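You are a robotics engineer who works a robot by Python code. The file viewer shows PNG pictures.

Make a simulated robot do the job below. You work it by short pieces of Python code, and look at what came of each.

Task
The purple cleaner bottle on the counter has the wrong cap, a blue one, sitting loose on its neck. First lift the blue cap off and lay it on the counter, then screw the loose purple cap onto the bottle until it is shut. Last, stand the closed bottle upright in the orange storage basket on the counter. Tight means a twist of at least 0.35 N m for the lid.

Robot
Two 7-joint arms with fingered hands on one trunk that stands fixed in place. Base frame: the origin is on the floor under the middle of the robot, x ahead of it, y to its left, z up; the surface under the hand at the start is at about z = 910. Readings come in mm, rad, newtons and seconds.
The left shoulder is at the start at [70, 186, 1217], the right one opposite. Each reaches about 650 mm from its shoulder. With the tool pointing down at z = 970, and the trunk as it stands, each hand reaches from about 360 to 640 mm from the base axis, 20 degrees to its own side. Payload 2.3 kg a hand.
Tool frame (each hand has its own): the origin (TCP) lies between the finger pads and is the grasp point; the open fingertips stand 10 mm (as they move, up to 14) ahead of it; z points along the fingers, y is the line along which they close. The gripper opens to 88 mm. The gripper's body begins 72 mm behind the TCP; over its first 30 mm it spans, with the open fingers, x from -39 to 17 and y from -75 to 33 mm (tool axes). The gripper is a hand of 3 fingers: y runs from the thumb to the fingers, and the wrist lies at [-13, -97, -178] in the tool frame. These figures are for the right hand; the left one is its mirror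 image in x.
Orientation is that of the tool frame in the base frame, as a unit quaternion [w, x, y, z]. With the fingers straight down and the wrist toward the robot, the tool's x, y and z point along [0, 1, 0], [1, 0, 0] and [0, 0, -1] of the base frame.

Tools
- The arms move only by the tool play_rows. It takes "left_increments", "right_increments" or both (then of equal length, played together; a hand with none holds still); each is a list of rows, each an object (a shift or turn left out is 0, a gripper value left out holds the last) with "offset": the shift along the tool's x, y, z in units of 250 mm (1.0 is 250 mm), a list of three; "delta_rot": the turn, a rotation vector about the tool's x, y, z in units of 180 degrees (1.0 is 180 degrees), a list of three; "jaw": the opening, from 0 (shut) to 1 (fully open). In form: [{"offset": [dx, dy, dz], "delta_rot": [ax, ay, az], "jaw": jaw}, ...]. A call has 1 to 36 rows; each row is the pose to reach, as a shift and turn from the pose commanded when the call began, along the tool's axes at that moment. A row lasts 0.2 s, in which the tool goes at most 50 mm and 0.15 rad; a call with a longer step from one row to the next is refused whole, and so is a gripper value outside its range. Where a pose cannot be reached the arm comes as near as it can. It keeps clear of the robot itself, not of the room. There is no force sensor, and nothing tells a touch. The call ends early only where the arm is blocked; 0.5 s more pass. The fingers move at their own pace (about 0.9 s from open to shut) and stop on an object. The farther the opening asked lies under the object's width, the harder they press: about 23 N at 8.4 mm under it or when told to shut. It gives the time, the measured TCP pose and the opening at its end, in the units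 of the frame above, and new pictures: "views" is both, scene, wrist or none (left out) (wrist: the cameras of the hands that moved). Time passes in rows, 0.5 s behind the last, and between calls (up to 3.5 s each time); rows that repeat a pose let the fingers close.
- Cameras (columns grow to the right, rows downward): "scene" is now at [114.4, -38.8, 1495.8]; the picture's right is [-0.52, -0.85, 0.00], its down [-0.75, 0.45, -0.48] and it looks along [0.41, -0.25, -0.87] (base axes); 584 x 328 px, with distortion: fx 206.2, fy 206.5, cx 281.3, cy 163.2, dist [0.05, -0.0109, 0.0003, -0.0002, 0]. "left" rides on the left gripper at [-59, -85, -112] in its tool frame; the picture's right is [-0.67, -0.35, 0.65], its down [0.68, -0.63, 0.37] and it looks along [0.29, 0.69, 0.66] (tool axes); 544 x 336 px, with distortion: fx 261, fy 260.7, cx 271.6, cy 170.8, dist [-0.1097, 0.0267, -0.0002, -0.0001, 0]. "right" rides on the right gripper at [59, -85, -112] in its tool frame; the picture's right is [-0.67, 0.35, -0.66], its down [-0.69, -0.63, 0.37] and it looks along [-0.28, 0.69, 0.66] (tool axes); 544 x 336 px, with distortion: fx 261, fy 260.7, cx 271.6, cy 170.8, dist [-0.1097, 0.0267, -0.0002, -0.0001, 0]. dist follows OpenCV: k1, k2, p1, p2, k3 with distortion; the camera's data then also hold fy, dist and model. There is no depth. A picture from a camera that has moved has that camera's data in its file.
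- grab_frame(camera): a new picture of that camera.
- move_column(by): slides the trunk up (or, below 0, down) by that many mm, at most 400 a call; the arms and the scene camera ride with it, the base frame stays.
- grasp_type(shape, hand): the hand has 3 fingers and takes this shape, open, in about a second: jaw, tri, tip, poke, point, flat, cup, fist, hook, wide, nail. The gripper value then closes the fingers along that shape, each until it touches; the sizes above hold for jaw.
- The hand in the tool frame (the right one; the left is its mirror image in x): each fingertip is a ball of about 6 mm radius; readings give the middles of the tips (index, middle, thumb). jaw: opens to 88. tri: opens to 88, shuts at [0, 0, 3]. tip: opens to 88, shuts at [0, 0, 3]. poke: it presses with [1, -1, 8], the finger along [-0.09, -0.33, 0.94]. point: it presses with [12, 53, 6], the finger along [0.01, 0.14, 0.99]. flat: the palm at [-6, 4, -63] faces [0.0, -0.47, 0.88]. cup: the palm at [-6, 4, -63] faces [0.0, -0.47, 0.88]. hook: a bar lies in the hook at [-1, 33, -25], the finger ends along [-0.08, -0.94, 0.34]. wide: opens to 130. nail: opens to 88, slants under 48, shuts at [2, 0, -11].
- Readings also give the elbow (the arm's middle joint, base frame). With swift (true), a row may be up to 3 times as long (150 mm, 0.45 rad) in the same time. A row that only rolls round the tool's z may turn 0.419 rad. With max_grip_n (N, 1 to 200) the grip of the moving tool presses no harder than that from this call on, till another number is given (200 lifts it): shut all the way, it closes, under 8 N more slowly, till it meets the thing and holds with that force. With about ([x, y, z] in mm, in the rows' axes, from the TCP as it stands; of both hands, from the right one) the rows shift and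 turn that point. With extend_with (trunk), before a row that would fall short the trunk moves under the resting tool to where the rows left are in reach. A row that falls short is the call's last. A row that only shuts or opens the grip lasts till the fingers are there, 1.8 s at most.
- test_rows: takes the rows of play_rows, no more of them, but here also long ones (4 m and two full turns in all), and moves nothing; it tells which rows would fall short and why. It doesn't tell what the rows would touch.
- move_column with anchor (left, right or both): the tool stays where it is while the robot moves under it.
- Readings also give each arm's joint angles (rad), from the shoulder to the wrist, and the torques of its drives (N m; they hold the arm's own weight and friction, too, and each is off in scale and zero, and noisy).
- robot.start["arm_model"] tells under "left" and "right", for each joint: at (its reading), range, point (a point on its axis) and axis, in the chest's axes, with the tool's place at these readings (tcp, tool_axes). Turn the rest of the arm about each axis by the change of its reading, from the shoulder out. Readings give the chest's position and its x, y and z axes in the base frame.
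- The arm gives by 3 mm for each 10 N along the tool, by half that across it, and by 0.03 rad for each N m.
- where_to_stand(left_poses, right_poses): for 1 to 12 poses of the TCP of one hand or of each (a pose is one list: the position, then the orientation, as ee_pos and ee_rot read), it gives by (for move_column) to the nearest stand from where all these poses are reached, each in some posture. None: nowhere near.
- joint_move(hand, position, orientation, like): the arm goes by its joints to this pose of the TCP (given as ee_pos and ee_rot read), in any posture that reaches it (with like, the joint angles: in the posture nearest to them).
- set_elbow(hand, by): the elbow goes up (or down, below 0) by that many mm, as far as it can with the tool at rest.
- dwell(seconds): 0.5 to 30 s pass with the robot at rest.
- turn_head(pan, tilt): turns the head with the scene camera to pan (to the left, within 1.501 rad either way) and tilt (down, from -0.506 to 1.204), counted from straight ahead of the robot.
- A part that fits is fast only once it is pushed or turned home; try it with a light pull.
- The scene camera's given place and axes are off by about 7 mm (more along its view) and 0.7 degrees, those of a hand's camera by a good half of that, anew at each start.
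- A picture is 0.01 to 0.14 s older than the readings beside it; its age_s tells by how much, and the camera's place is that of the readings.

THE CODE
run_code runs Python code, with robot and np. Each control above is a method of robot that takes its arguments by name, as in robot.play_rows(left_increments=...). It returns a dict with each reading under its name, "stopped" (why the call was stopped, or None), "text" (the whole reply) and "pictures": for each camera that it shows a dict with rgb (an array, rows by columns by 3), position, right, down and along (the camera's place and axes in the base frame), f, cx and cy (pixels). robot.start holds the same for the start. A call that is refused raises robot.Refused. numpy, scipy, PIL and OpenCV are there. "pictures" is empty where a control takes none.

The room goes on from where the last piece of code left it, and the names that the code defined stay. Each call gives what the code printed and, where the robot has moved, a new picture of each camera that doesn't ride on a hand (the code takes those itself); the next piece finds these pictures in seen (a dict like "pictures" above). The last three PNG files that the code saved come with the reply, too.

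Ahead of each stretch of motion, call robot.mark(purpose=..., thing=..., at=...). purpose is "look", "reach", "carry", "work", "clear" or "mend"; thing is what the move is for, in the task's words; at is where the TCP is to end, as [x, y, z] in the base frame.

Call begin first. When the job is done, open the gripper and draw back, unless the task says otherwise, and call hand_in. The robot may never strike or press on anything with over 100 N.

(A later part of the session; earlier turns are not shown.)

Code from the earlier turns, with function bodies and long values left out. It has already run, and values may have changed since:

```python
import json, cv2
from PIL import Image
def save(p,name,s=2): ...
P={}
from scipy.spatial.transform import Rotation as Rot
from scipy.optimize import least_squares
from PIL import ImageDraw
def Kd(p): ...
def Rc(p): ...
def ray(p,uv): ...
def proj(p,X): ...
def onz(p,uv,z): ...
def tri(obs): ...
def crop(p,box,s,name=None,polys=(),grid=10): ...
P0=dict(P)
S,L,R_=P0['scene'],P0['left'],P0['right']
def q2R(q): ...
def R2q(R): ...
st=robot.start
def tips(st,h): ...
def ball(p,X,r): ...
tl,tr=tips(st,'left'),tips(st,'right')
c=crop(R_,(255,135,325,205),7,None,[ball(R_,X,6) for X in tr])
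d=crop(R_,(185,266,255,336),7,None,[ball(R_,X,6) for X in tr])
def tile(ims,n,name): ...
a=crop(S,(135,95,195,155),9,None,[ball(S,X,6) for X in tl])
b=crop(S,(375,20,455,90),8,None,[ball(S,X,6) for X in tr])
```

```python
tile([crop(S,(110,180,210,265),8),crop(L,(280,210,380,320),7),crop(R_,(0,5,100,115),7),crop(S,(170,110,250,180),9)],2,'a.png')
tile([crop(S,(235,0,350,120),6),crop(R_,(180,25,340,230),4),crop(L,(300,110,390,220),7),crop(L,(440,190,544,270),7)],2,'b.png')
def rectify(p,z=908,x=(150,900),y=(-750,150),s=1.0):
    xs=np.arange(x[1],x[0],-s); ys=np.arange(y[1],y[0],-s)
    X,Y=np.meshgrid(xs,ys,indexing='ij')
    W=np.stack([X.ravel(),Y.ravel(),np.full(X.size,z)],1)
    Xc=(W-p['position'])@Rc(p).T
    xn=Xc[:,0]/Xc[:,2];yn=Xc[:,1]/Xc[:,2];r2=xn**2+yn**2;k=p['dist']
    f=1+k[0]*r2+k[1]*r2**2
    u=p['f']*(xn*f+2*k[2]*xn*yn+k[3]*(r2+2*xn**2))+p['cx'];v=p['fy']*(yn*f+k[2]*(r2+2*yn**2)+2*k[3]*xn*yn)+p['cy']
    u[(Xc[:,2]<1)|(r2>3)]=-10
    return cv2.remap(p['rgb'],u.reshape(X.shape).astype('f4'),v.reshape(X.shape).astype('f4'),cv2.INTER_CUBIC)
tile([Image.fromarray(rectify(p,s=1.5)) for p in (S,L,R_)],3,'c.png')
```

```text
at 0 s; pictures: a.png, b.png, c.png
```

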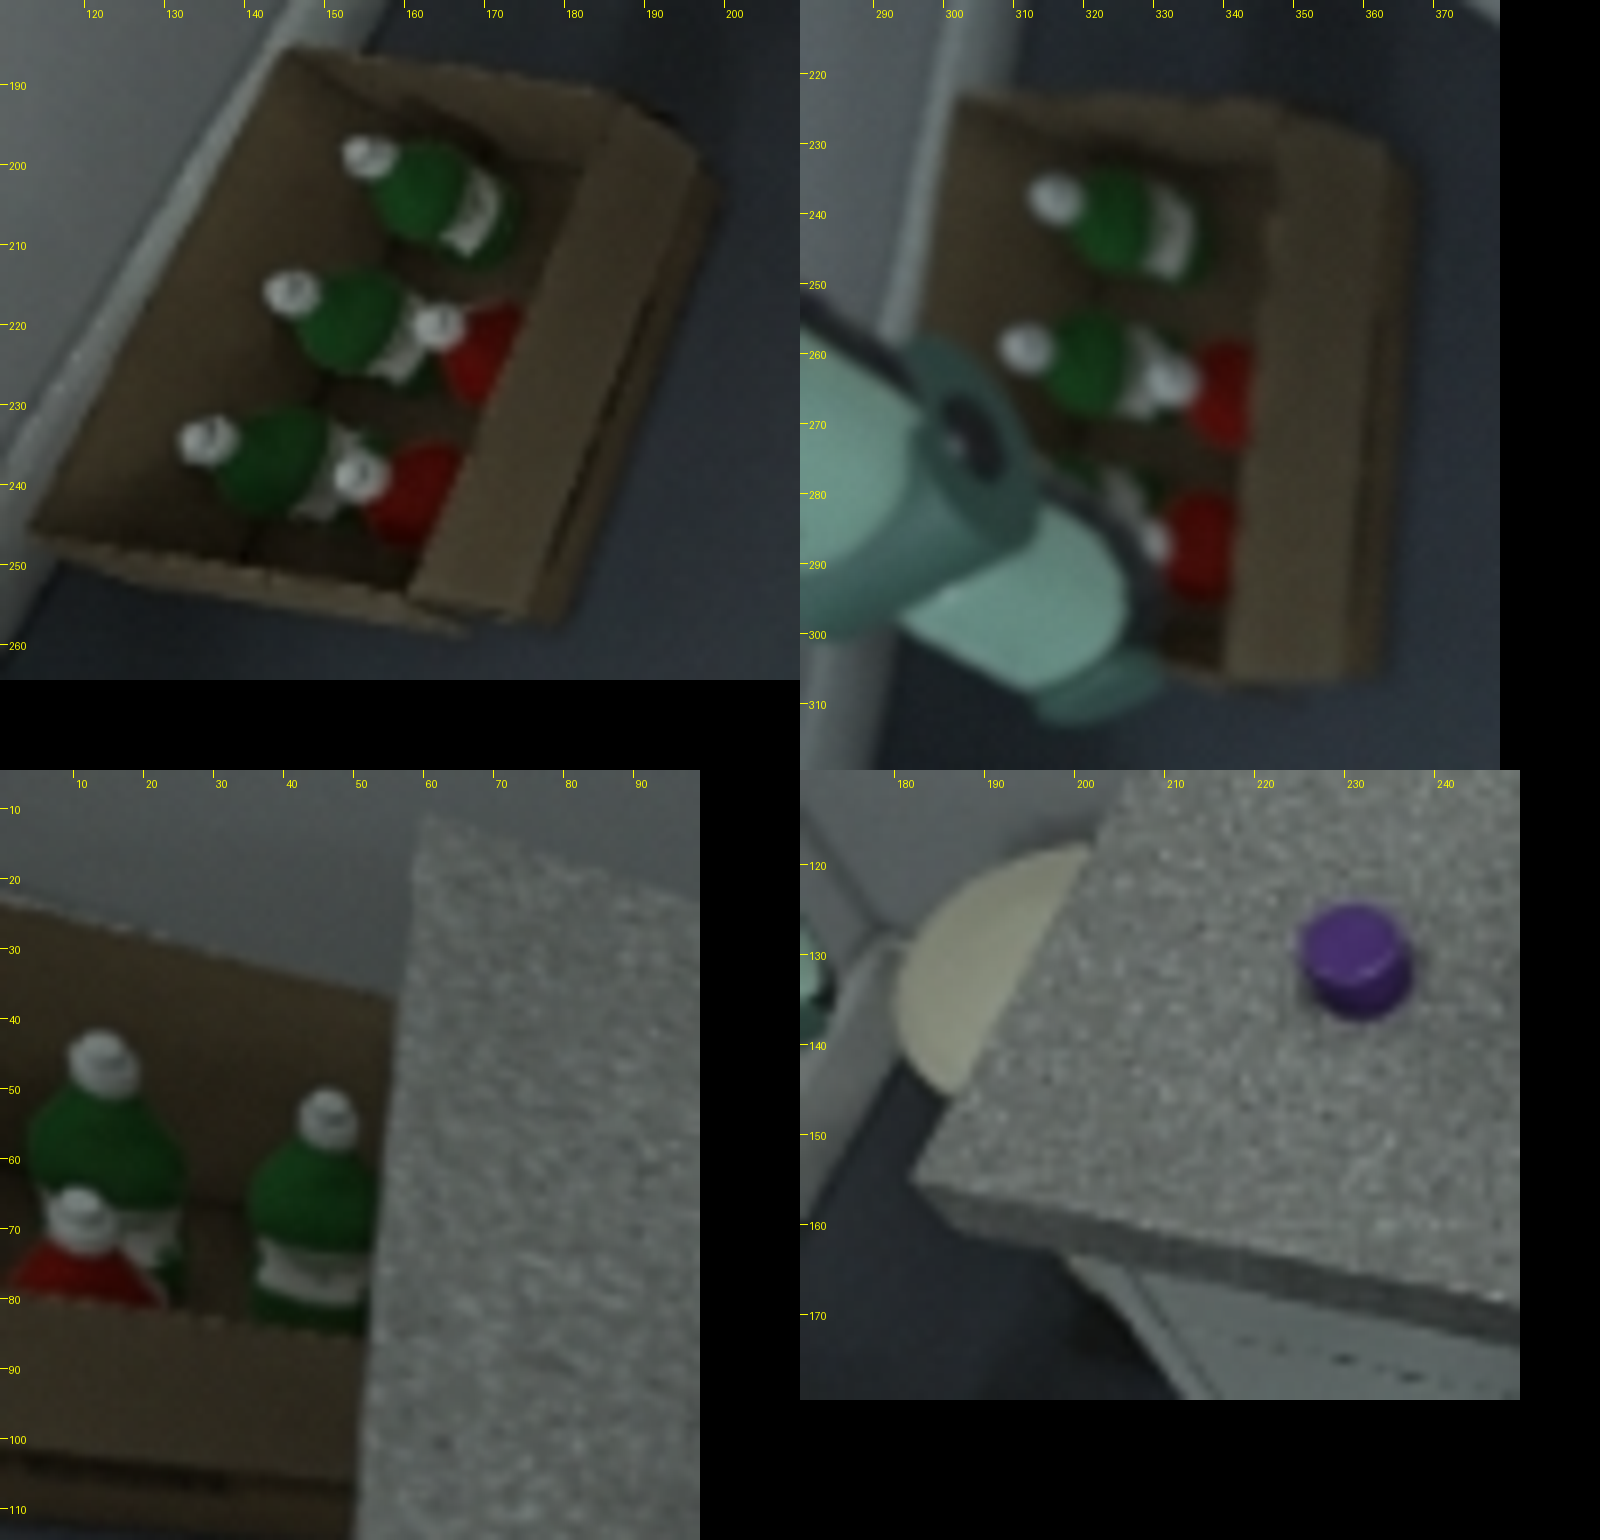

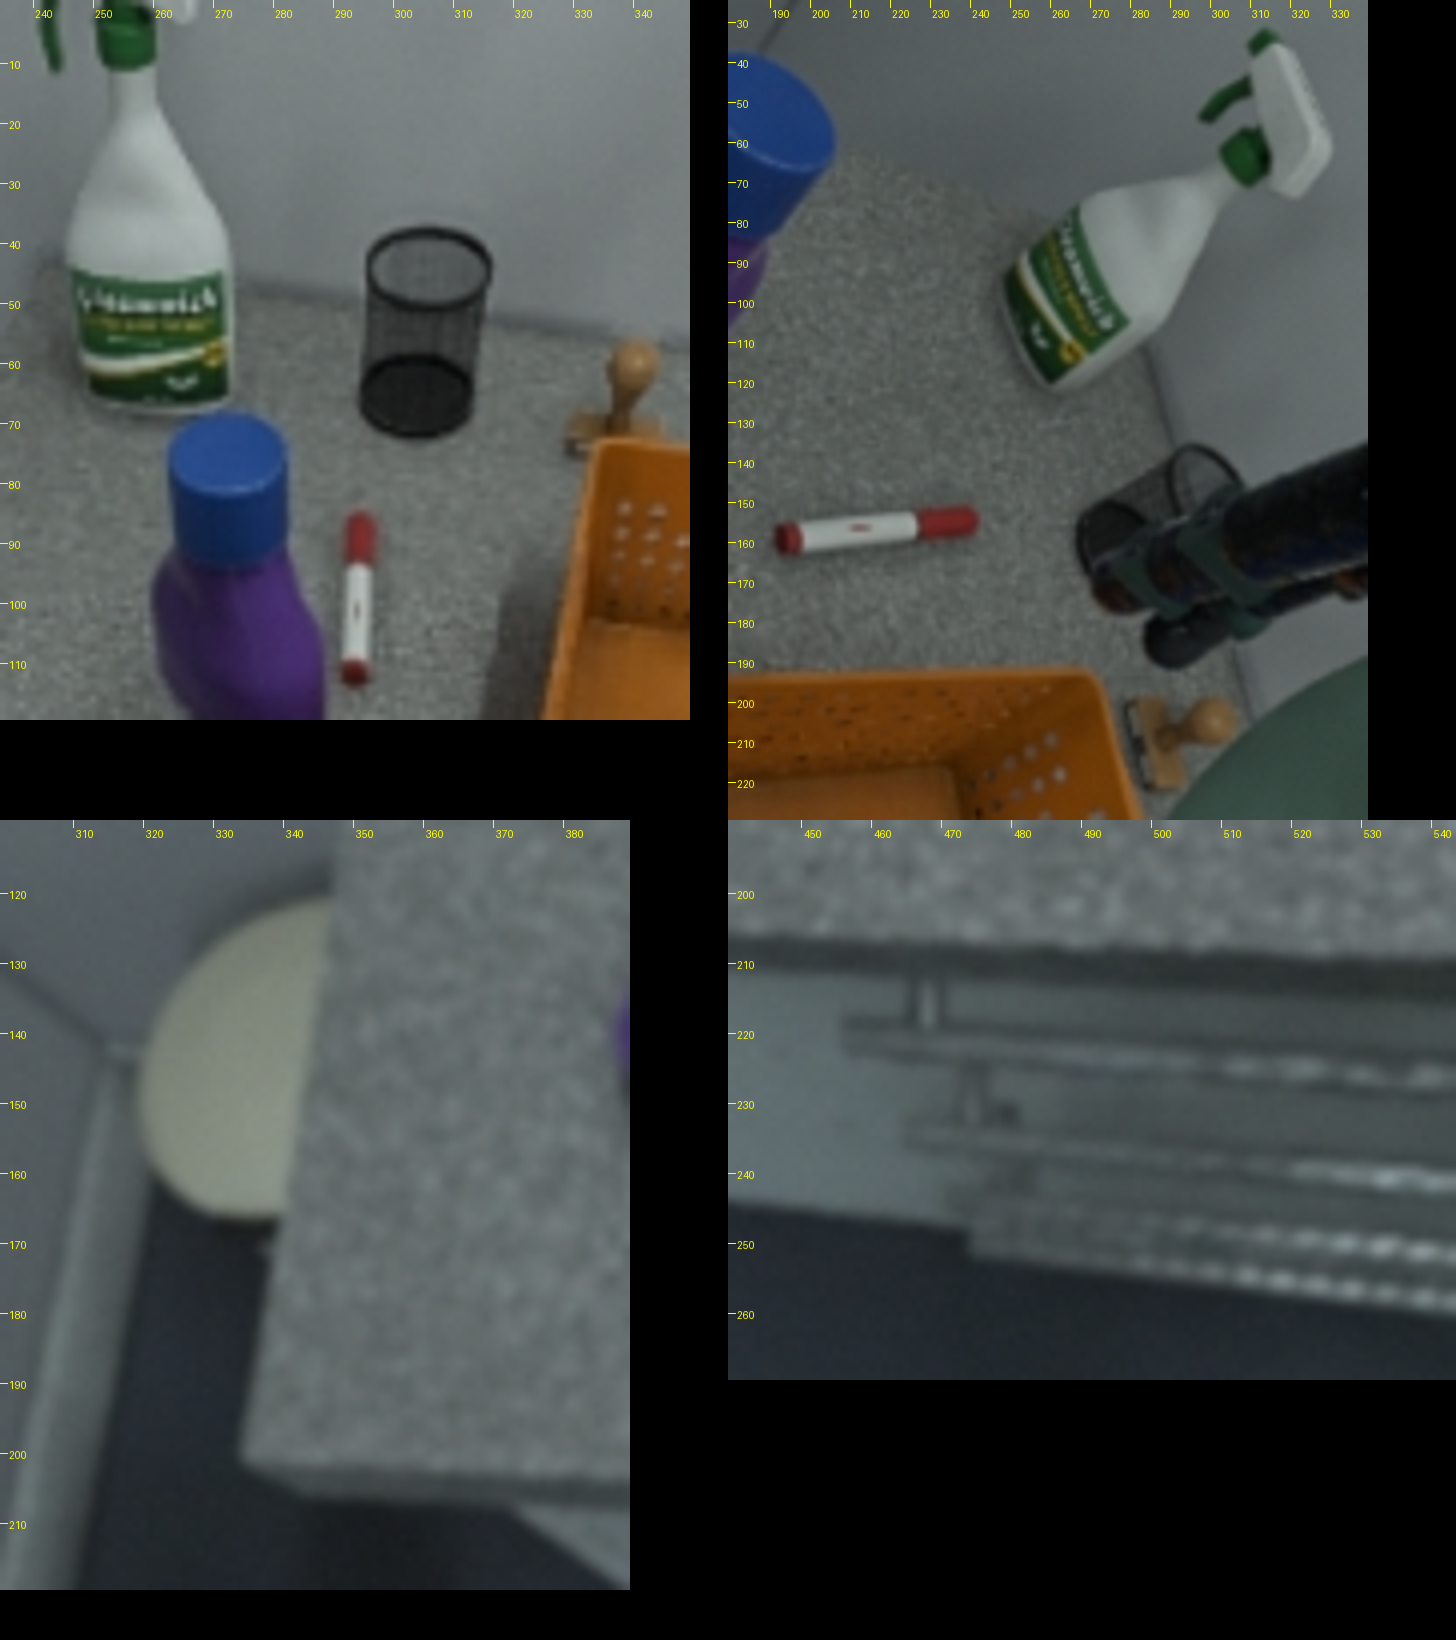

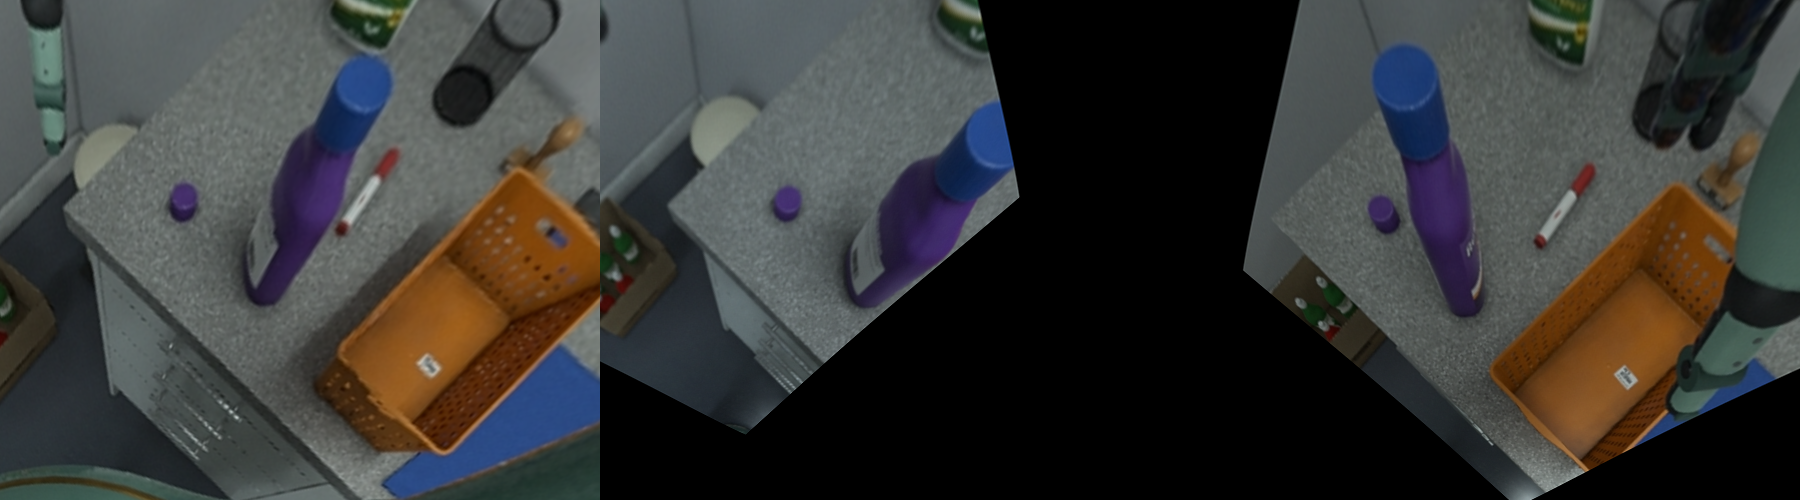

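```python
CAL={c:np.zeros(6) for c in ['scene','left','right']}
for c in P0: P0[c]['cam']=c
def cal(p,C=None):
    C=CAL if C is None else C
    v=C[p['cam']]; R=Rc(p)
    u,_,vt=np.linalg.svd(R); R=u@vt
    R2=Rot.from_rotvec(v[3:]).as_matrix()@R
    q=dict(p); q['position']=np.array(p['position'])+R.T@v[:3]; q['right'],q['down'],q['along']=R2; return q
FR={'S0':S,'L0':L,'R0':R_}
pts={
 'pcap':[('S0',(230.7,128.5)),('L0',(397.7,138.2)),('R0',(126.3,68.2))],
 'corner':[('S0',(181.7,155)),('L0',(333.8,201.2)),('R0',(59.8,10.3))],
 'btop':[('S0',(272.5,74.8)),('R0',(189.8,52.3))],
 'mk':[('S0',(294,100.8)),('R0',(212.5,156.3))],
 'stick':[('S0',(357,134.7)),('R0',(187.4,275.3))],
 'g1':[('S0',(155.6,199)),('L0',(316,237.8)),('R0',(46.3,54.3))],
 'g2':[('S0',(145.9,216)),('L0',(311.8,259.3)),('R0',(14.3,46.5))],
 'r2':[('S0',(164.3,220.2)),('L0',(332.5,264)),('R0',(11.3,68.7))],
 'logo':[('S0',(264.7,63.2)),('L0',(414.5,3.8)),('R0',(257.3,108))],
 'knob':[('S0',(340,60.3)),('R0',(301,204.3))],
 'yel':[('S0',(269.8,58.3)),('R0',(265.3,112.5))],
 'trig':[('S0',(243.7,10.8)),('R0',(298.3,54.2))],
 'boxc':[('S0',(145.3,185.3)),('L0',(301.7,222.8))],
 'room':[('S0',(178.3,127.5)),('L0',(315,141.7))],
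 'bfl':[('S0',(332.3,102.7)),('R0',(234.5,216.3))],
}
known=[('L0',tl[0],(259.3,159.5),1),('L0',tl[1],(246.5,173.3),1),('L0',tl[2],(319.5,295),4),
       ('R0',tr[0],(277.5,171),1),('R0',tr[1],(290.5,184.7),1),('R0',tr[2],(209.5,320),4),
       ('S0',tl[2],(169,134),1.5),('S0',tr[0],(385,42.8),1),('S0',tr[1],(391.3,39.8),1.2),('S0',tr[2],(436,74),1.5)]
def BA(pts,known,verbose=True,extra=None):
    names=list(pts); cams=['scene','left','right']
    X0=[tri([(cal(FR[f]),uv) for f,uv in pts[n]])[0] for n in names]
    sig=np.array([5,5,8,.009,.009,.009]+[4,4,4,.006,.006,.006]*2)
    def res(x,rep=False):
        C={c:x[6*i:6*i+6] for i,c in enumerate(cams)}; F={f:cal(FR[f],C) for f in FR}
        r=[x[:18]/sig]
        for i,n in enumerate(names):
            X=x[18+3*i:21+3*i]; e=[proj(F[f],X)[0]-uv for f,uv in pts[n]]
            r+= [k/0.6 for k in e]
            if rep: print(n,X,np.round(np.concatenate(e),1))
        for f,X,uv,s in known:
            e=proj(F[f],X)[0]-uv; r.append(e/s)
            if rep: print('known',f,e)
        return np.concatenate(r)
    x0=np.concatenate([CAL[c] for c in cams]+X0)
    sol=least_squares(res,x0,loss='soft_l1',f_scale=2,x_scale=np.concatenate([sig,np.ones(len(x0)-18)*3]))
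    if verbose: res(sol.x,True)
    for i,c in enumerate(cams):
        CAL[c]=sol.x[6*i:6*i+6].copy(); print(c,CAL[c][:3],np.degrees(CAL[c][3:]).round(2).tolist())
    return {n:sol.x[18+3*i:21+3*i] for i,n in enumerate(names)}
W=BA(pts,known)
```

```text
pcap [ 583.1 -127.1  927.3] [ 0.1  0.1 -0.   0.   0.  -0. ]
corner [592.   53.8 898.6] [-0.2 -0.1  0.  -0.1 -0.1  0.1]
btop [ 482.3 -245.1 1158.5] [ 0.1  0.2  0.1 -0.1]
mk [ 578.8 -383.8  923.4] [ 0.1  0.3  0.2 -0.2]
stick [ 343.5 -488.2  909.9] [-0.  -0.1 -0.   0. ]
g1 [936.4 422.9 178.7] [-0.  -0.1  0.1  0.3  0.2 -0.1]
g2 [860.4 506.8 170.8] [-0.1  0.   0.1  0.1  0.1 -0.1]
r2 [770.3 415.7 177.4] [-0.  -0.1 -0.  -0.1 -0.1  0.1]
logo [ 813.3 -389.9  933.7] [-0.2 -0.1  0.  -0.1 -0.1  0.1]
knob [ 626.7 -625.4  968.6] [-0.1 -0.2 -0.1  0.1]
yel [ 808.2 -413.7  948.5] [ 0.   0.1  0.1 -0.1]
trig [ 870.7 -356.2 1106.5] [-0.  -0.1 -0.   0. ]
boxc [1075.   457.1  169.8] [ 0.1  0.  -0.1  0. ]
room [1805.4  151.7 -188.5] [ 0.1  0.  -0.1  0. ]
bfl [ 505.4 -508.   912.3] [-0.1 -0.2 -0.1  0.1]
known L0 [-0.1  0.5]
known L0 [ 0.1 -0.2]
known L0 [ 0.3 -0.6]
known R0 [0.1 0.3]
known R0 [-0.3 -0.3]
known R0 [ 3.2 -1.9]
known S0 [ 0.3 -0.6]
known S0 [0.4 0.1]
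known S0 [-0.3  0.5]
known S0 [ 0.3 -0.1]
scene [5.1 2.5 4.9] [0.15, 0.1, -0.46]
left [ 0.8  3.7 -0.5] [0.22, -0.12, 0.11]
right [ 4.  -6.5  4.7] [0.01, -0.1, -0.07]
at 0 s; pictures: none, as the robot has not moved
```

```python
def warp(p,W):
    sh=W.shape[:-1]; Xc=(W.reshape(-1,3)-p['position'])@Rc(p).T
    xn=Xc[:,0]/Xc[:,2];yn=Xc[:,1]/Xc[:,2];r2=xn**2+yn**2;k=p['dist']
    f=1+k[0]*r2+k[1]*r2**2
    u=p['f']*(xn*f+2*k[2]*xn*yn+k[3]*(r2+2*xn**2))+p['cx'];v=p['fy']*(yn*f+k[2]*(r2+2*yn**2)+2*k[3]*xn*yn)+p['cy']
    u[(Xc[:,2]<1)|(r2>3)]=-10
    return cv2.remap(p['rgb'].astype('f4'),u.reshape(sh).astype('f4'),v.reshape(sh).astype('f4'),cv2.INTER_CUBIC)
def patch(p,c,half,z,s=1.):
    g=np.arange(-half,half+1)*s; X,Y=np.meshgrid(c[0]+g,c[1]+g,indexing='ij')
    return warp(p,np.stack([X,Y,np.full(X.shape,z)],-1))
def bp(im,a=1.6,b=6):
    g=im.mean(2); return cv2.GaussianBlur(g,(0,0),a)-cv2.GaussianBlur(g,(0,0),b)
def iscounter(im):
    g=im.mean(2); sat=im.max(2)-im.min(2)
    sm=cv2.GaussianBlur(g,(0,0),3)
    return (cv2.GaussianBlur(sat,(0,0),2).max()<22) and sm.min()>55 and (sm.max()-sm.min())<38
def match(pa,pb,c,z=908,half=30,sr=14):
    A=patch(pa,c,half,z);B=patch(pb,c,half+sr,z)
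    if not(iscounter(A) and iscounter(B[sr-3:-sr+3,sr-3:-sr+3])): return None
    m=cv2.matchTemplate(bp(B),bp(A),cv2.TM_CCOEFF_NORMED)
    i,j=np.unravel_index(m.argmax(),m.shape)
    if not(0<i<2*sr and 0<j<2*sr): return None
    di=.5*(m[i-1,j]-m[i+1,j])/(m[i-1,j]-2*m[i,j]+m[i+1,j]);dj=.5*(m[i,j-1]-m[i,j+1])/(m[i,j-1]-2*m[i,j]+m[i,j+1])
    return m[i,j],np.array([i+di-sr,j+dj-sr])
def oncounter(c,m=45):
    c0=np.array([592,54.]); e1=np.array([-.68,-.73]); e2=np.array([.73,-.68])
    d=np.array(c)-c0; return d@e1>m and m<d@e2<520
for a,b in [('S0','L0'),('S0','R0'),('L0','R0')]:
    for x in range(250,850,50):
        for y in range(-550,50,50):
            if not oncounter((x,y)): continue
            r=match(cal(FR[a]),cal(FR[b]),(x,y))
            if r: print(a,b,x,y,round(float(r[0]),2),r[1])
```

```text
S0 L0 500 -150 0.83 [1.5 0. ]
S0 L0 600 -200 0.88 [ 1.1 -0.1]
S0 L0 600 -50 0.91 [ 1.5 -0.4]
S0 L0 650 -200 0.87 [ 1.5 -0.2]
S0 L0 650 -150 0.82 [ 1.5 -0.6]
S0 L0 650 -100 0.83 [ 1.2 -0.5]
S0 L0 700 -250 0.77 [ 0.8 -0. ]
S0 L0 700 -200 0.82 [1.2 0. ]
S0 L0 700 -150 0.83 [ 1.7 -0.5]
S0 L0 750 -300 0.86 [ 1.1 -0.1]
S0 L0 750 -250 0.85 [ 1.5 -0.6]
S0 L0 750 -200 0.87 [ 1.6 -0.3]
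S0 L0 800 -300 0.87 [ 1.1 -0.2]
S0 L0 800 -250 0.86 [ 2.  -0.8]
S0 R0 400 -250 0.74 [ 1.3 -1.9]
S0 R0 500 -150 0.82 [ 1.  -2.9]
S0 R0 600 -50 0.9 [ 0.6 -4. ]
S0 R0 650 -500 0.84 [ 0.6 -1.9]
S0 R0 750 -300 0.82 [-0.  -2.3]
S0 R0 800 -300 0.79 [-0.3 -2.5]
S0 R0 800 -250 0.83 [ 0.1 -3.1]
L0 R0 500 -150 0.89 [-0.4 -3. ]
L0 R0 600 -50 0.94 [-1.  -3.6]
L0 R0 700 -300 0.91 [-0.6 -2.1]
L0 R0 750 -350 0.88 [-0.8 -2. ]
L0 R0 750 -300 0.94 [-1.1 -2.1]
L0 R0 800 -300 0.9 [-1.5 -2.3]
L0 R0 800 -250 0.88 [-1.8 -2.4]
at 0 s; pictures: none, as the robot has not moved
```

```python
ZC=908.
PM=[]
def addmatches(a,b,step=35,thr=0.6,half=24,xr=(200,850),yr=(-620,50),sr=14):
    n=0;pa,pb=cal(FR[a]),cal(FR[b]); ds=[]
    for x in range(*xr,step):
        for y in range(*yr,step):
            if not oncounter((x,y),35): continue
            r=match(pa,pb,(x,y),ZC,half,sr)
            if r and r[0]>thr:
                PM.append((a,b,proj(pa,[x,y,ZC])[0],proj(pb,[x+r[1][0],y+r[1][1],ZC])[0]));n+=1; ds.append(r[1])
    print(a,b,n, np.mean(ds,0) if n else '', np.std(ds,0) if n else '')
for a,b in [('S0','L0'),('S0','R0'),('L0','R0')]: addmatches(a,b)
def rays(p,uv):
    K,d=Kd(p); n=cv2.undistortPointsIter(np.array(uv,float).reshape(-1,1,2),K,d,None,None,(3,50,1e-9))[:,0]
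    return np.c_[n,np.ones(len(n))]
DF={}  # small per-frame corrections
def fcal(f,C=None,D=None):
    D=DF if D is None else D
    q=cal(FR[f],C)
    if f in D:
        q['position']=q['position']+D[f][:3]; R=Rc(q)@Rot.from_rotvec(D[f][3:]).as_matrix().T; q['right'],q['down'],q['along']=R
    return q
def BA2(pts,known,verbose=False,zprior=(910,4)):
    global ZC
    names=list(pts); cams=['scene','left','right']; fs=list(FR)
    X0=[tri([(fcal(f),uv) for f,uv in pts[n]])[0] for n in names]
    sig=np.array([5,5,8,.009,.009,.009]+[4,4,4,.006,.006,.006]*2)
    fsig=np.tile([.5,.5,.5,.0015,.0015,.0015],len(fs)); nf=6*len(fs)
    groups={}
    for a,b,ua,ub in PM: groups.setdefault((a,b),[]).append(np.r_[ua,ub])
    groups={k:(rays(FR[k[0]],np.array(v)[:,:2]),rays(FR[k[1]],np.array(v)[:,2:])) for k,v in groups.items()}
    def res(x,rep=False):
        C={c:x[6*i:6*i+6] for i,c in enumerate(cams)}; D={f:x[19+6*i:25+6*i] for i,f in enumerate(fs)}
        F={f:fcal(f,C,D) for f in FR}; zc=x[18]
        r=[x[:18]/sig,[(zc-zprior[0])/zprior[1]],x[19:19+nf]/fsig]
        for i,n in enumerate(names):
            X=x[19+nf+3*i:22+nf+3*i]; e=[proj(F[f],X)[0]-uv for f,uv in pts[n]]
            r+= [k/0.5 for k in e]
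            if rep: print(n,X,np.round(np.concatenate(e),1))
        for f,X,uv,s in known:
            e=proj(F[f],X)[0]-uv; r.append(e/s)
            if rep: print('known',f,e)
        for (a,b),(na,nb) in groups.items():
            va=na@Rc(F[a]); o=F[a]['position']; X=o+va*((zc-o[2])/va[:,2])[:,None]
            Xc=(X-F[b]['position'])@Rc(F[b]).T; e=(Xc[:,:2]/Xc[:,2:]-nb[:,:2])*FR[b]['f']
            r.append(e.ravel()/0.3)
            if rep: print(a,b,len(e),'rms',round(float(np.sqrt((e**2).mean())),2))
        return np.concatenate(r)
    x0=np.concatenate([CAL[c] for c in cams]+[[ZC]]+[DF.get(f,np.zeros(6)) for f in fs]+X0)
    sol=least_squares(res,x0,loss='soft_l1',f_scale=2,x_scale=np.concatenate([sig,[3],fsig,np.ones(len(x0)-19-nf)*3]),max_nfev=40)
    if verbose: res(sol.x,True)
    for i,c in enumerate(cams):
        CAL[c]=sol.x[6*i:6*i+6].copy(); print(c,CAL[c][:3],np.degrees(CAL[c][3:]).round(2).tolist())
    for i,f in enumerate(fs): DF[f]=sol.x[19+6*i:25+6*i].copy()
    ZC=float(sol.x[18]); print('ZC',ZC)
    return {n:sol.x[19+nf+3*i:22+nf+3*i] for i,n in enumerate(names)}
W=BA2(pts,known,True)
```

```text
S0 L0 41 [ 1.4 -0.3] [0.3 0.3]
S0 R0 28 [ 0.4 -2.9] [0.6 0.8]
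L0 R0 28 [-1.  -2.7] [0.6 0.6]
pcap [ 578.2 -126.1  933.9] [ 0.1  0.1 -0.   0.   0.1 -0.1]
corner [585.2  52.  907.9] [-0.1 -0.1  0.  -0.  -0.1  0.1]
btop [ 480.  -243.7 1161. ] [ 0.   0.2  0.1 -0.1]
mk [ 575.1 -380.7  927.9] [ 0.2  0.4  0.2 -0.2]
stick [ 341.8 -485.2  913.1] [ 0.1  0.1  0.  -0.1]
g1 [915.8 410.8 213.6] [ 0.1 -0.  -0.   0.3  0.2 -0.1]
g2 [841.1 492.  207. ] [ 0.   0.1  0.   0.1  0.1 -0.1]
r2 [754.4 404.1 211.4] [ 0.1  0.  -0.1 -0.  -0.   0. ]
logo [ 807.7 -386.4  938.2] [-0.3  0.   0.  -0.2 -0.2  0.2]
knob [ 623.4 -621.1  971.7] [-0.  -0.1 -0.   0. ]
yel [ 801.8 -410.   953.7] [ 0.   0.2  0.1 -0.1]
trig [ 864.1 -353.5 1110.2] [-0.  -0.1 -0.1  0.1]
boxc [1045.8  441.4  212.2] [ 0.2  0.1 -0.2  0. ]
room [1684.3  137.8  -65.7] [ 0.1  0.  -0.1  0. ]
bfl [ 502.7 -504.4  916. ] [-0.  -0.1 -0.   0. ]
known L0 [-0.1  0.6]
known L0 [ 0.2 -0.1]
known L0 [-0.3 -1.5]
known R0 [0.1 0.4]
known R0 [-0.4 -0.4]
known R0 [ 4.2 -4.7]
known S0 [ 0.1 -0.3]
known S0 [ 0.7 -0.1]
known S0 [0.  0.3]
known S0 [ 0.8 -0.3]
S0 L0 41 rms 0.1
S0 R0 28 rms 0.08
L0 R0 28 rms 0.07
scene [5.4 2.2 5.7] [0.13, 0.16, -0.5]
left [ 0.9  3.2 -1.7] [0.32, -0.1, 0.09]
right [ 4.4 -5.9  2.4] [-0.15, 0.07, -0.17]
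ZC 909.2463756796467
at 0 s; pictures: none, as the robot has not moved
```

```python
def chroma(p,kind):
    im=p['rgb'].astype('f4'); r,g,b=im[...,0],im[...,1],im[...,2]
    if kind=='purple': return np.minimum((b-g)/(b+g+10), 3*(r-g+2)/(r+g+10))
    if kind=='blue': return np.minimum((b-r)/(b+r+10), 3*(g-r)/(r+g+10))
    return (b-g)/(b+g+10)
def circ(c,r,z,n=60):
    t=np.linspace(0,2*np.pi,n); return np.c_[c[0]+r*np.cos(t),c[1]+r*np.sin(t),np.full(n,z)]
def hull(uv):
    h=cv2.convexHull(uv.astype('f4'))[:,0]; return np.vstack([h,h[:1]])
def cylhull(p,c,r,z0,z1): return hull(proj(p,np.vstack([circ(c,r,z0),circ(c,r,z1)])))
def sdist(poly,pt): 
    P_=poly.astype('f4').reshape(-1,1,2)
    return np.array([cv2.pointPolygonTest(P_,(float(u),float(v)),True) for u,v in pt])
def contour(p,kind,box,thr,up=4):
    x0,y0,x1,y1=box; m=chroma(p,kind)[y0:y1,x0:x1]
    m=cv2.resize(m,None,fx=up,fy=up,interpolation=cv2.INTER_CUBIC)>thr
    cs,_=cv2.findContours(m.astype('u1'),cv2.RETR_EXTERNAL,cv2.CHAIN_APPROX_NONE)
    c=max(cs,key=cv2.contourArea)[:,0].astype(float)
    c=(c+.5)/up-.5+[x0,y0]
    ok=(c[:,0]>x0+1)&(c[:,0]<x1-2)&(c[:,1]>y0+1)&(c[:,1]<y1-2)
    return c[ok][::3]
F={f:fcal(f) for f in FR}
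pc={'S0':contour(S,'purple',(220,118,243,143),.09),'L0':contour(L,'purple',(380,122,418,160),.09),'R0':contour(R_,'purple',(108,55,140,86),.09)}
def fitcyl(cs,x0,fixz0=None):
    def res(x):
        z0=x[3] if fixz0 is None else fixz0
        return np.concatenate([sdist(cylhull(fcal(f),x[:2],x[2],z0,x[4]),c) for f,c in cs.items()])
    s=least_squares(res,x0,diff_step=None,jac=lambda x:np.array([(res(x+e*.1)-res(x-e*.1))/.2 for e in np.eye(5)]).T,loss='soft_l1',f_scale=.4)
    print(s.x,'rms',np.sqrt((s.fun**2).mean()).round(2)); return s.x
pcap=fitcyl(pc,[578,-126,20,909,933])
bc={'S0':contour(S,'blue',(255,62,290,100),.2),'L0':contour(L,'blue',(445,0,525,58),.2),'R0':contour(R_,'blue',(155,30,215,92),.2)}
bcap=fitcyl(bc,[480,-244,24,1125,1161])
tile([crop(F[f],b,s,None,[cylhull(F[f],x[:2],x[2],x[3],x[4]),proj(F[f],circ(x[:2],x[2],x[4]))]) for x in (pcap,) for f,b,s in [('S0',(215,115,245,145),14),('L0',(378,120,420,162),10),('R0',(104,51,146,93),10)]]+
     [crop(F[f],b,s,None,[cylhull(F[f],x[:2],x[2],x[3],x[4]),proj(F[f],circ(x[:2],x[2],x[4]))]) for x in (bcap,) for f,b,s in [('S0',(252,60,294,102),10),('L0',(448,0,518,70),6),('R0',(155,30,215,90),7)]],3,'a.png')
```

```text
[ 580.  -126.    19.   909.4  931.7] rms 0.19
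[ 481.3 -243.7   23.7 1123.4 1160.8] rms 0.33
at 0 s; pictures: a.png
```

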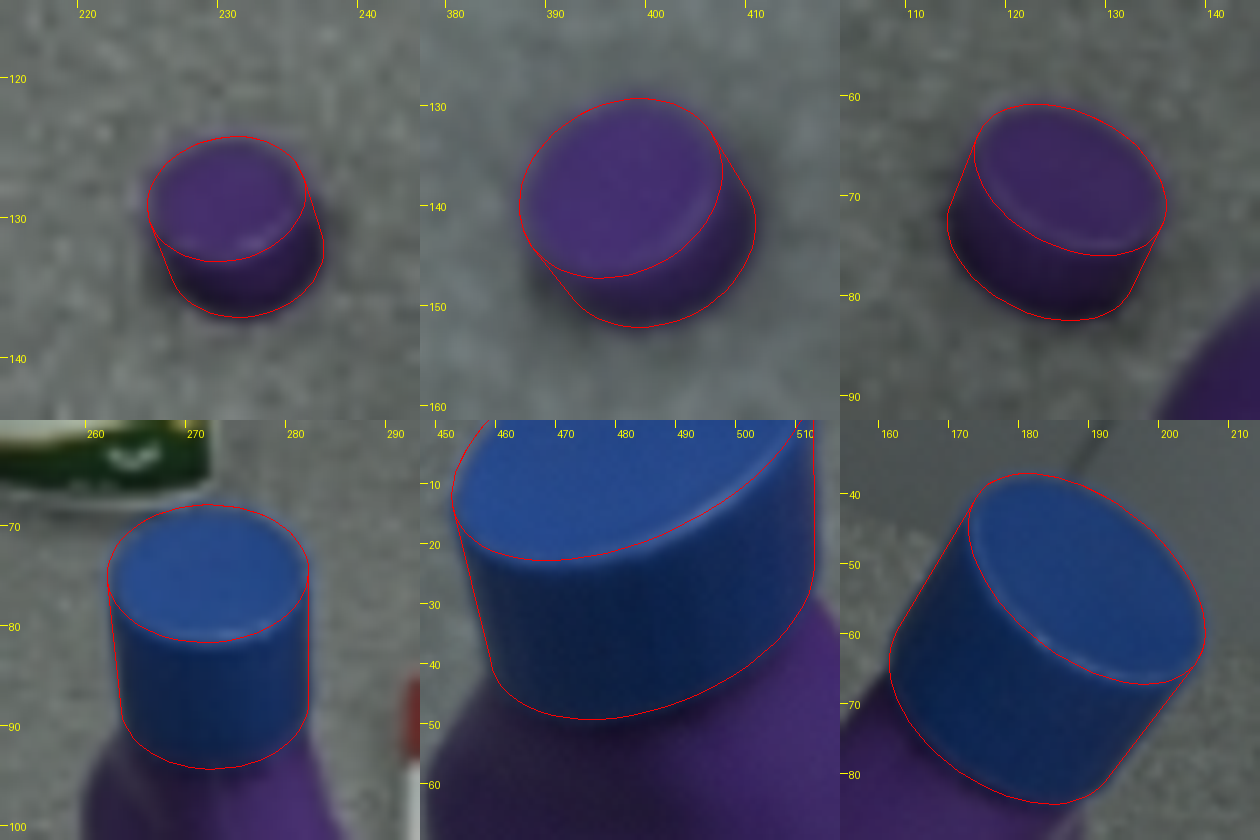

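```python
def sell(c,a,b,th,z,n=2.,N=60):
    t=np.linspace(0,2*np.pi,N); x=a*np.sign(np.cos(t))*abs(np.cos(t))**(2/n); y=b*np.sign(np.sin(t))*abs(np.sin(t))**(2/n)
    return np.c_[c[0]+x*np.cos(th)-y*np.sin(th),c[1]+x*np.sin(th)+y*np.cos(th),np.full(N,z)]
bb={'S0':contour(S,'all',(252,85,292,153),.09),'L0':contour(L,'all',(440,25,544,156),.09),'R0':contour(R_,'all',(105,83,195,165),.09)}
bb['S0']=bb['S0'][bb['S0'][:,1]>103]; bb['L0']=bb['L0'][bb['L0'][:,1]>66]
c=bb['R0']; bb['R0']=c[c[:,1]>96]
c=bb['S0']; bb['S0']=c[~((c[:,1]>116)&(c[:,0]<278)&(c[:,1]<143))]
c=bb['L0']; bb['L0']=c[~((c[:,1]>88)&(c[:,0]<508)&(c[:,1]<125+(c[:,0]-462)*.48))]
c=bb['R0']; bb['R0']=c[~((c[:,0]>130)&(c[:,1]>121)&(c[:,1]<153))]
def bh(f,x): return hull(proj(fcal(f),np.vstack([sell(x[:2],x[2],x[3],x[4]/57.3,z,x[6]/10) for z in (ZC+3,x[5])])))
def res(x): return np.concatenate([sdist(bh(f,x),c) for f,c in bb.items()])
s=least_squares(res,[481,-244,50,30,0,1075,23],jac=lambda x:np.array([(res(x+e*.1)-res(x-e*.1))/.2 for e in np.eye(7)]).T,loss='soft_l1',f_scale=.4)
bot=s.x; print(bot,np.sqrt((s.fun**2).mean()))
tile([crop(F[f],b,sc,None,[bh(f,bot),proj(F[f],sell(bot[:2],bot[2],bot[3],bot[4]/57.3,bot[5],bot[6]/10))]+[[u] for u in bb[f][::3]]) for f,b,sc in [('S0',(240,60,310,155),8),('L0',(435,0,544,160),5),('R0',(100,30,215,165),5)]],3,'a.png')
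print('rim corners',tri([(F['S0'],(333.6,72.7)),(F['R0'],(271.5,191.8))]),tri([(F['S0'],(320.5,148.3)),(F['R0'],(96,195.5))]))
```

```text
[ 480.3 -244.4   47.9   29.6    5.2 1070.7   28.4] 0.9707596203947813
rim corners (array([ 534.6, -506. , 1023.1]), [0.3, 0.3]) (array([ 315.1, -288.2, 1024.8]), [0.0, 0.0])
at 0 s; pictures: a.png
```

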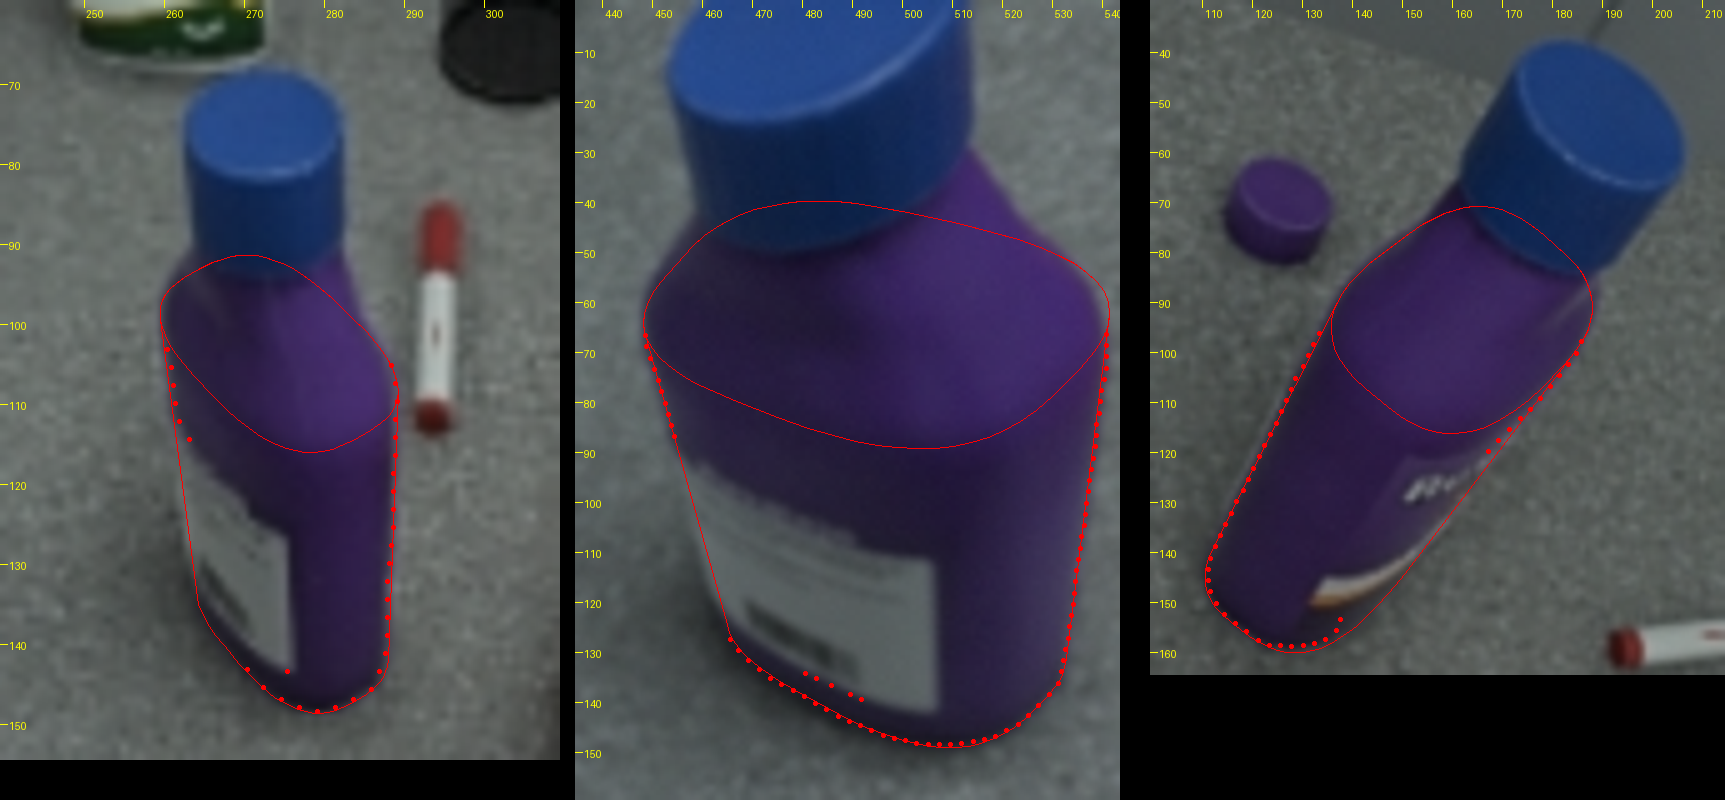

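```python
print('rim',[onz(F['S0'],uv,1024) for uv in [(333.6,72.7),(390.8,79),(391.5,161.5),(320.5,148.3)]])
print('floor',[onz(F['S0'],uv,913) for uv in [(332.3,102.7),(370.3,108.3)]],[onz(F['S0'],uv,909) for uv in [(367,173),(321.5,164.5)]])
print('edge',[onz(F['S0'],uv,909) for uv in [(181.7,155),(249,168.5),(380,197)]],onz(F['L0'],(540,209),909),'side',onz(F['S0'],(205,111),909))
AM=robot.start['arm_model']
def FK(h,q,chest=None):
    m=AM[h]; R=np.eye(3); t=np.zeros(3); ps=[];axs=[]
    for i in range(7):
        a=np.array(m['axis'][i]);a=a/np.linalg.norm(a);p=np.array(m['point'][i])
        ps.append(R@p+t);axs.append(R@a)
        Ri=Rot.from_rotvec(a*(q[i]-m['at'][i])).as_matrix()
        t=R@(p-Ri@p)+t; R=R@Ri
    P_=R@np.array(m['tcp'])+t; T=R@np.array(m['tool_axes']).T; ps=np.array(ps);axs=np.array(axs)
    if chest is not None:
        c,A=chest; P_=c+A@P_;T=A@T;ps=c+ps@A.T;axs=axs@A.T
    return P_,T,ps,axs
def chest_of(r): return np.array(r['chest position']),np.array(r['chest axes']).T
CH0=chest_of(st)
print(FK('left',st['left_joint angles'],CH0)[:3]);print(FK('right',st['right_joint angles'],CH0)[:3])
def IK(h,p,Rt,q0,chest,it=150,wq=None):
    q=np.array(q0,float); rg=np.array(AM[h]['range']); lo,hi=rg[:,0]+.03,rg[:,1]-.03
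    for k in range(it):
        P_,T,ps,ax=FK(h,q,chest)
        e=np.r_[(p-P_)/200,Rot.from_matrix(Rt@T.T).as_rotvec()]
        if np.linalg.norm(e)<5e-4: break
        J=np.vstack([np.cross(ax,P_-ps).T/200,ax.T])
        free=np.ones(7,bool)
        for _ in range(3):
            Jf=J*free; dq=Jf.T@np.linalg.solve(Jf@Jf.T+1e-3*np.eye(6),e)
            bad=((q<=lo+1e-6)&(dq<0))|((q>=hi-1e-6)&(dq>0))
            if not bad.any(): break
            free&=~bad
        dq*=min(1,.25/np.abs(dq).max()); q=np.clip(q+dq,lo,hi)
    return q,np.linalg.norm(e[:3])*200,np.linalg.norm(e[3:])
Rz=lambda d:Rot.from_euler('z',d,degrees=True).as_matrix()
Ry=lambda d:Rot.from_euler('y',d,degrees=True).as_matrix()
Rx=lambda d:Rot.from_euler('x',d,degrees=True).as_matrix()
DOWN=np.array([[0,1,0],[1,0,0],[0,0,-1.]]).T
def Rd(yaw): return Rz(yaw)@DOWN
BACK=np.array([[0,0,1],[0,-1,0],[1,0,0.]]).T
def Rb(yaw,pitch): return Rz(yaw)@Ry(pitch)@BACK
def ch(dz): return (CH0[0]+[0,0,dz],CH0[1])
np.set_printoptions(precision=2,suppress=True,linewidth=160)
for dz in (0,-50,-100):
    print('dz',dz)
    for sgn in (1,-1):
        q=st['right_joint angles']
        for yaw in range(0,sgn*121,sgn*20):
            q,e,er=IK('right',np.array([481,-244,1142.]),Rd(yaw),q,ch(dz))
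            print(' cap',yaw,q,round(e,1),round(er,3),FK('right',q,ch(dz))[2][3].round())
```

```text
rim [array([ 533.3, -504.8, 1024. ]), array([ 409.5, -638.7, 1024. ]), array([ 188.3, -416.8, 1024. ]), array([ 315.5, -288.7, 1024. ])]
floor [array([ 504.4, -506.7,  913. ]), array([ 407.8, -605.9,  913. ])] [array([ 216.9, -415.8,  909. ]), array([ 314.7, -314.9,  909. ])]
edge [array([583.9,  51.7, 909. ]), array([ 424.2, -111.3,  909. ]), array([ 139.6, -393.4,  909. ])] [ 352.7 -181.7  909. ] side [723.4 -83.8 909. ]
(array([ 375.3,   -2.3, 1275.2]), array([[-0.,  1.,  0.],
       [ 1.,  0., -0.],
       [-0.,  0., -1.]]), array([[  69.9,  132.4, 1218.4],
       [  69.9,  186.1, 1218.4],
       [ 110.1,  198.2, 1272.8],
       [ 208.3,  204.1, 1401.2],
       [ 239.4,  146.7, 1429.9],
       [ 278.3,   10.3, 1452.9],
       [ 311.4,   10.4, 1409. ]]))
(array([ 268.1, -383.8, 1275.2]), array([[ 0.,  1.,  0.],
       [ 1., -0.,  0.],
       [ 0.,  0., -1.]]), array([[  70.1, -132.1, 1218.4],
       [  70.1, -185.8, 1218.5],
       [  84.9, -180.1, 1285.2],
       [ 124.4, -189.5, 1441.8],
       [ 142.9, -255.8, 1460.6],
       [ 170.8, -396.6, 1452.7],
       [ 204. , -396.6, 1408.9]]))
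dz 0
 cap 0 [ 2.4  -0.37 -0.8   1.62 -1.76  0.87  2.03] 0.0 0.0 [ 230. -119. 1370.]
 cap 20 [ 2.39 -0.19 -0.75  1.49 -1.81  1.03  1.72] 0.0 0.0 [ 237. -157. 1374.]
 cap 40 [ 2.33 -0.04 -0.71  1.26 -1.92  1.23  1.52] 0.0 0.0 [ 248. -192. 1364.]
 cap 60 [ 2.21  0.11 -0.66  0.92 -2.03  1.47  1.4 ] 0.0 0.0 [ 263. -224. 1338.]
 cap 80 [ 1.96  0.28 -0.57  0.33 -2.09  1.78  1.4 ] 4.7 0.009 [ 278. -260. 1283.]
 cap 100 [ 1.96  0.25 -0.61  0.33 -2.13  1.92  1.1 ] 25.2 0.085 [ 279. -256. 1284.]
 cap 120 [ 1.96  0.21 -0.62  0.33 -2.25  1.91  0.79] 26.6 0.261 [ 281. -247. 1286.]
 cap 0 [ 2.4  -0.37 -0.8   1.62 -1.76  0.87  2.03] 0.0 0.0 [ 230. -119. 1370.]
 cap -20 [ 2.51 -0.37 -0.59  1.64 -2.16  0.58  2.65] 0.0 0.0 [ 214. -115. 1383.]
 cap -40 [ 2.52 -0.37 -0.58  1.7  -2.26  0.49  2.97] 13.8 0.13 [ 212. -114. 1384.]
 cap -60 [ 2.56 -0.37 -0.52  1.89 -2.03  0.28  2.97] 33.9 0.325 [ 206. -113. 1389.]
 cap -80 [ 2.37 -0.    0.17  1.13 -0.8  -1.31  1.76] 0.0 0.0 [ 246. -182. 1366.]
 cap -100 [ 2.15 -0.06  0.12  0.7  -0.68 -1.64  1.88] 0.1 0.0 [ 274. -170. 1323.]
 cap -120 [ 1.83 -0.07  0.07  0.07 -0.63 -1.98  1.97] 6.9 0.079 [ 296. -167. 1255.]
dz -50
 cap 0 [ 2.47 -0.35 -0.86  1.48 -1.91  1.    2.2 ] 0.0 0.0 [ 219. -123. 1332.]
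 cap 20 [ 2.47 -0.18 -0.79  1.35 -1.95  1.13  1.89] 0.0 0.0 [ 225. -161. 1336.]
 cap 40 [ 2.4  -0.01 -0.72  1.11 -2.02  1.33  1.69] 0.0 0.0 [ 238. -199. 1325.]
 cap 60 [ 2.24  0.16 -0.64  0.7  -2.1   1.59  1.59] 0.1 0.0 [ 257. -236. 1293.]
 cap 80 [ 2.    0.32 -0.56  0.14 -2.09  1.91  1.55] 17.1 0.034 [ 272. -269. 1239.]
 cap 100 [ 1.99  0.3  -0.53  0.14 -2.18  1.98  1.25] 29.7 0.151 [ 274. -266. 1238.]
 cap 120 [ 1.99  0.27 -0.49  0.14 -2.36  1.98  0.92] 33.9 0.318 [ 277. -257. 1240.]
 cap 0 [ 2.47 -0.35 -0.86  1.48 -1.91  1.    2.2 ] 0.0 0.0 [ 219. -123. 1332.]
 cap -20 [ 2.57 -0.37 -0.66  1.51 -2.31  0.76  2.79] 0.0 0.0 [ 203. -116. 1342.]
 cap -40 [ 2.56 -0.37 -0.7   1.56 -2.3   0.72  2.97] 18.2 0.163 [ 205. -116. 1341.]
 cap -60 [ 2.61 -0.37 -0.67  1.77 -2.12  0.53  2.97] 41.1 0.377 [ 197. -116. 1347.]
 cap -80 [ 2.4  -0.01  0.18  0.96 -0.77 -1.46  1.62] 0.0 0.0 [ 241. -180. 1322.]
 cap -100 [ 2.02 -0.08  0.09  0.21 -0.71 -1.92  1.64] 0.7 0.003 [ 285. -165. 1247.]
 cap -120 [ 2.11 -0.07  0.03  0.43 -0.56 -1.89  2.01] 10.3 0.147 [ 277. -168. 1266.]
dz -100
 cap 0 [ 2.45 -0.35 -1.02  1.29 -1.94  1.2   2.33] 0.0 0.0 [ 220. -127. 1282.]
 cap 20 [ 2.45 -0.18 -0.93  1.14 -1.94  1.33  2.04] 0.0 0.0 [ 226. -164. 1286.]
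 cap 40 [ 2.38  0.01 -0.85  0.85 -1.98  1.52  1.85] 0.0 0.0 [ 239. -206. 1273.]
 cap 60 [ 2.2   0.23 -0.75  0.35 -1.99  1.78  1.79] 6.7 0.012 [ 257. -253. 1234.]
 cap 80 [ 2.19  0.24 -0.76  0.35 -1.99  1.93  1.5 ] 30.1 0.077 [ 258. -255. 1232.]
 cap 100 [ 2.19  0.23 -0.72  0.35 -2.09  1.93  1.2 ] 30.7 0.277 [ 259. -253. 1232.]
 cap 120 [ 2.2   0.2  -0.69  0.35 -2.25  1.92  0.86] 39.4 0.468 [ 260. -246. 1234.]
 cap 0 [ 2.45 -0.35 -1.02  1.29 -1.94  1.2   2.33] 0.0 0.0 [ 220. -127. 1282.]
 cap -20 [ 2.57 -0.37 -0.79  1.32 -2.33  0.98  2.86] 0.0 0.0 [ 202. -118. 1294.]
 cap -40 [ 2.45 -0.37 -1.    1.27 -2.21  1.09  2.97] 23.2 0.178 [ 220. -121. 1280.]
 cap -60 [ 1.59 -0.37 -2.54  1.49 -1.3   1.89  2.97] 47.2 0.255 [ 288. -115. 1142.]
 cap -80 [ 1.59 -0.37 -2.54  1.59 -1.43  1.92  2.97] 82.7 0.438 [ 288. -115. 1141.]
 cap -100 [ 1.6  -0.37 -2.54  1.68 -1.59  1.96  2.97] 118.7 0.614 [ 287. -115. 1143.]
 cap -120 [ 1.6  -0.37 -2.54  1.77 -1.75  1.98  2.97] 154.3 0.787 [ 287. -115. 1144.]
at 0 s; pictures: none, as the robot has not moved
```

```python
def pose(r,h): return np.array(r[h+'_ee_pos'],float),q2R(r[h+'_ee_rot'])
def torows(p0,R0,poses):
    rows=[]
    for w in poses:
        row={'offset':(R0.T@(np.array(w[0],float)-p0)/250).tolist(),'delta_rot':(Rot.from_matrix(R0.T@w[1]).as_rotvec()/np.pi).tolist()}
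        if len(w)>2 and w[2] is not None: row['jaw']=float(np.clip(w[2],0,1))
        rows.append(row)
    return rows
cur=st
pr,Rr=pose(cur,'right')
B=np.array([481,-244,1142.])
for ys in ([0,30,60,70,80],[0,-20,-40,-60,-80,-100]):
    r=robot.test_rows(right_increments=torows(pr,Rr,[(B+[0,0,60],Rd(0))]+[(B,Rd(y)) for y in ys]))
    print(r['text']); print(r.keys())
r=robot.test_rows(right_increments=torows(pr,Rr,[(B+[0,0,60],Rd(0)),((492,-128,1190),Rd(0)),((492,-128,930),Rd(0)),((580,-126,970),Rd(0)),((580,-126,920),Rd(0))]))
print(r['text'])
pl,Rl=pose(cur,'left')
r=robot.test_rows(left_increments=torows(pl,Rl,[((340,-30,1080),Rb(-10,20)),((400,-244,1060),Rb(0,20)),((470,-244,1035),Rb(0,20))]))
print(r['text'])
```

```text
every row is in reach
right fingertips at the last pose, as now bent (base frame): [[483.0, -193.0, 1140.0], [497.0, -195.0, 1139.0], [471.0, -292.0, 1142.0]]
dict_keys(['stopped', 'text', 'every row is in reach', 'right fingertips at the last pose, as now bent (base frame)', 'pictures'])
right hand would fall short: row 3, 4, 5, 6, 7 (row 3: the arm would meet the robot's body; short by 0.0 mm and 0.175 rad; another posture of the arm reaches the last pose; with extend_with the robot looks for a place from which the rows are in reach)
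right fingertips at the last pose, as now bent (base frame): [[476.0, -292.0, 1141.0], [462.0, -290.0, 1139.0], [488.0, -193.0, 1141.0]]
dict_keys(['stopped', 'text', 'right hand would fall short', 'right fingertips at the last pose, as now bent (base frame)', 'pictures'])
right hand would fall short: row 2 (row 2: the arm would meet the robot's body; short by 106.0 mm and 0.0 rad; another posture of the arm reaches the last pose; with extend_with the robot looks for a place from which the rows are in reach)
right fingertips at the last pose, as now bent (base frame): [[628.0, -120.0, 919.0], [629.0, -134.0, 918.0], [529.0, -125.0, 919.0]]
left hand would fall short: row 1, 2, 3 (row 1: joint 4 at its end (1 is at the shoulder); short by 62.0 mm and 0.628 rad; no clear posture reaches the last pose from here; it does with the tool turned by [-0.087, 0.0, -0.244] rad about the base axes; with extend_with the robot looks for a place from which the rows are in reach)
left fingertips at the last pose, as now bent (base frame): [[470.0, -293.0, 1030.0], [476.0, -294.0, 1043.0], [471.0, -194.0, 1035.0]]
at 0 s; pictures: scene
```

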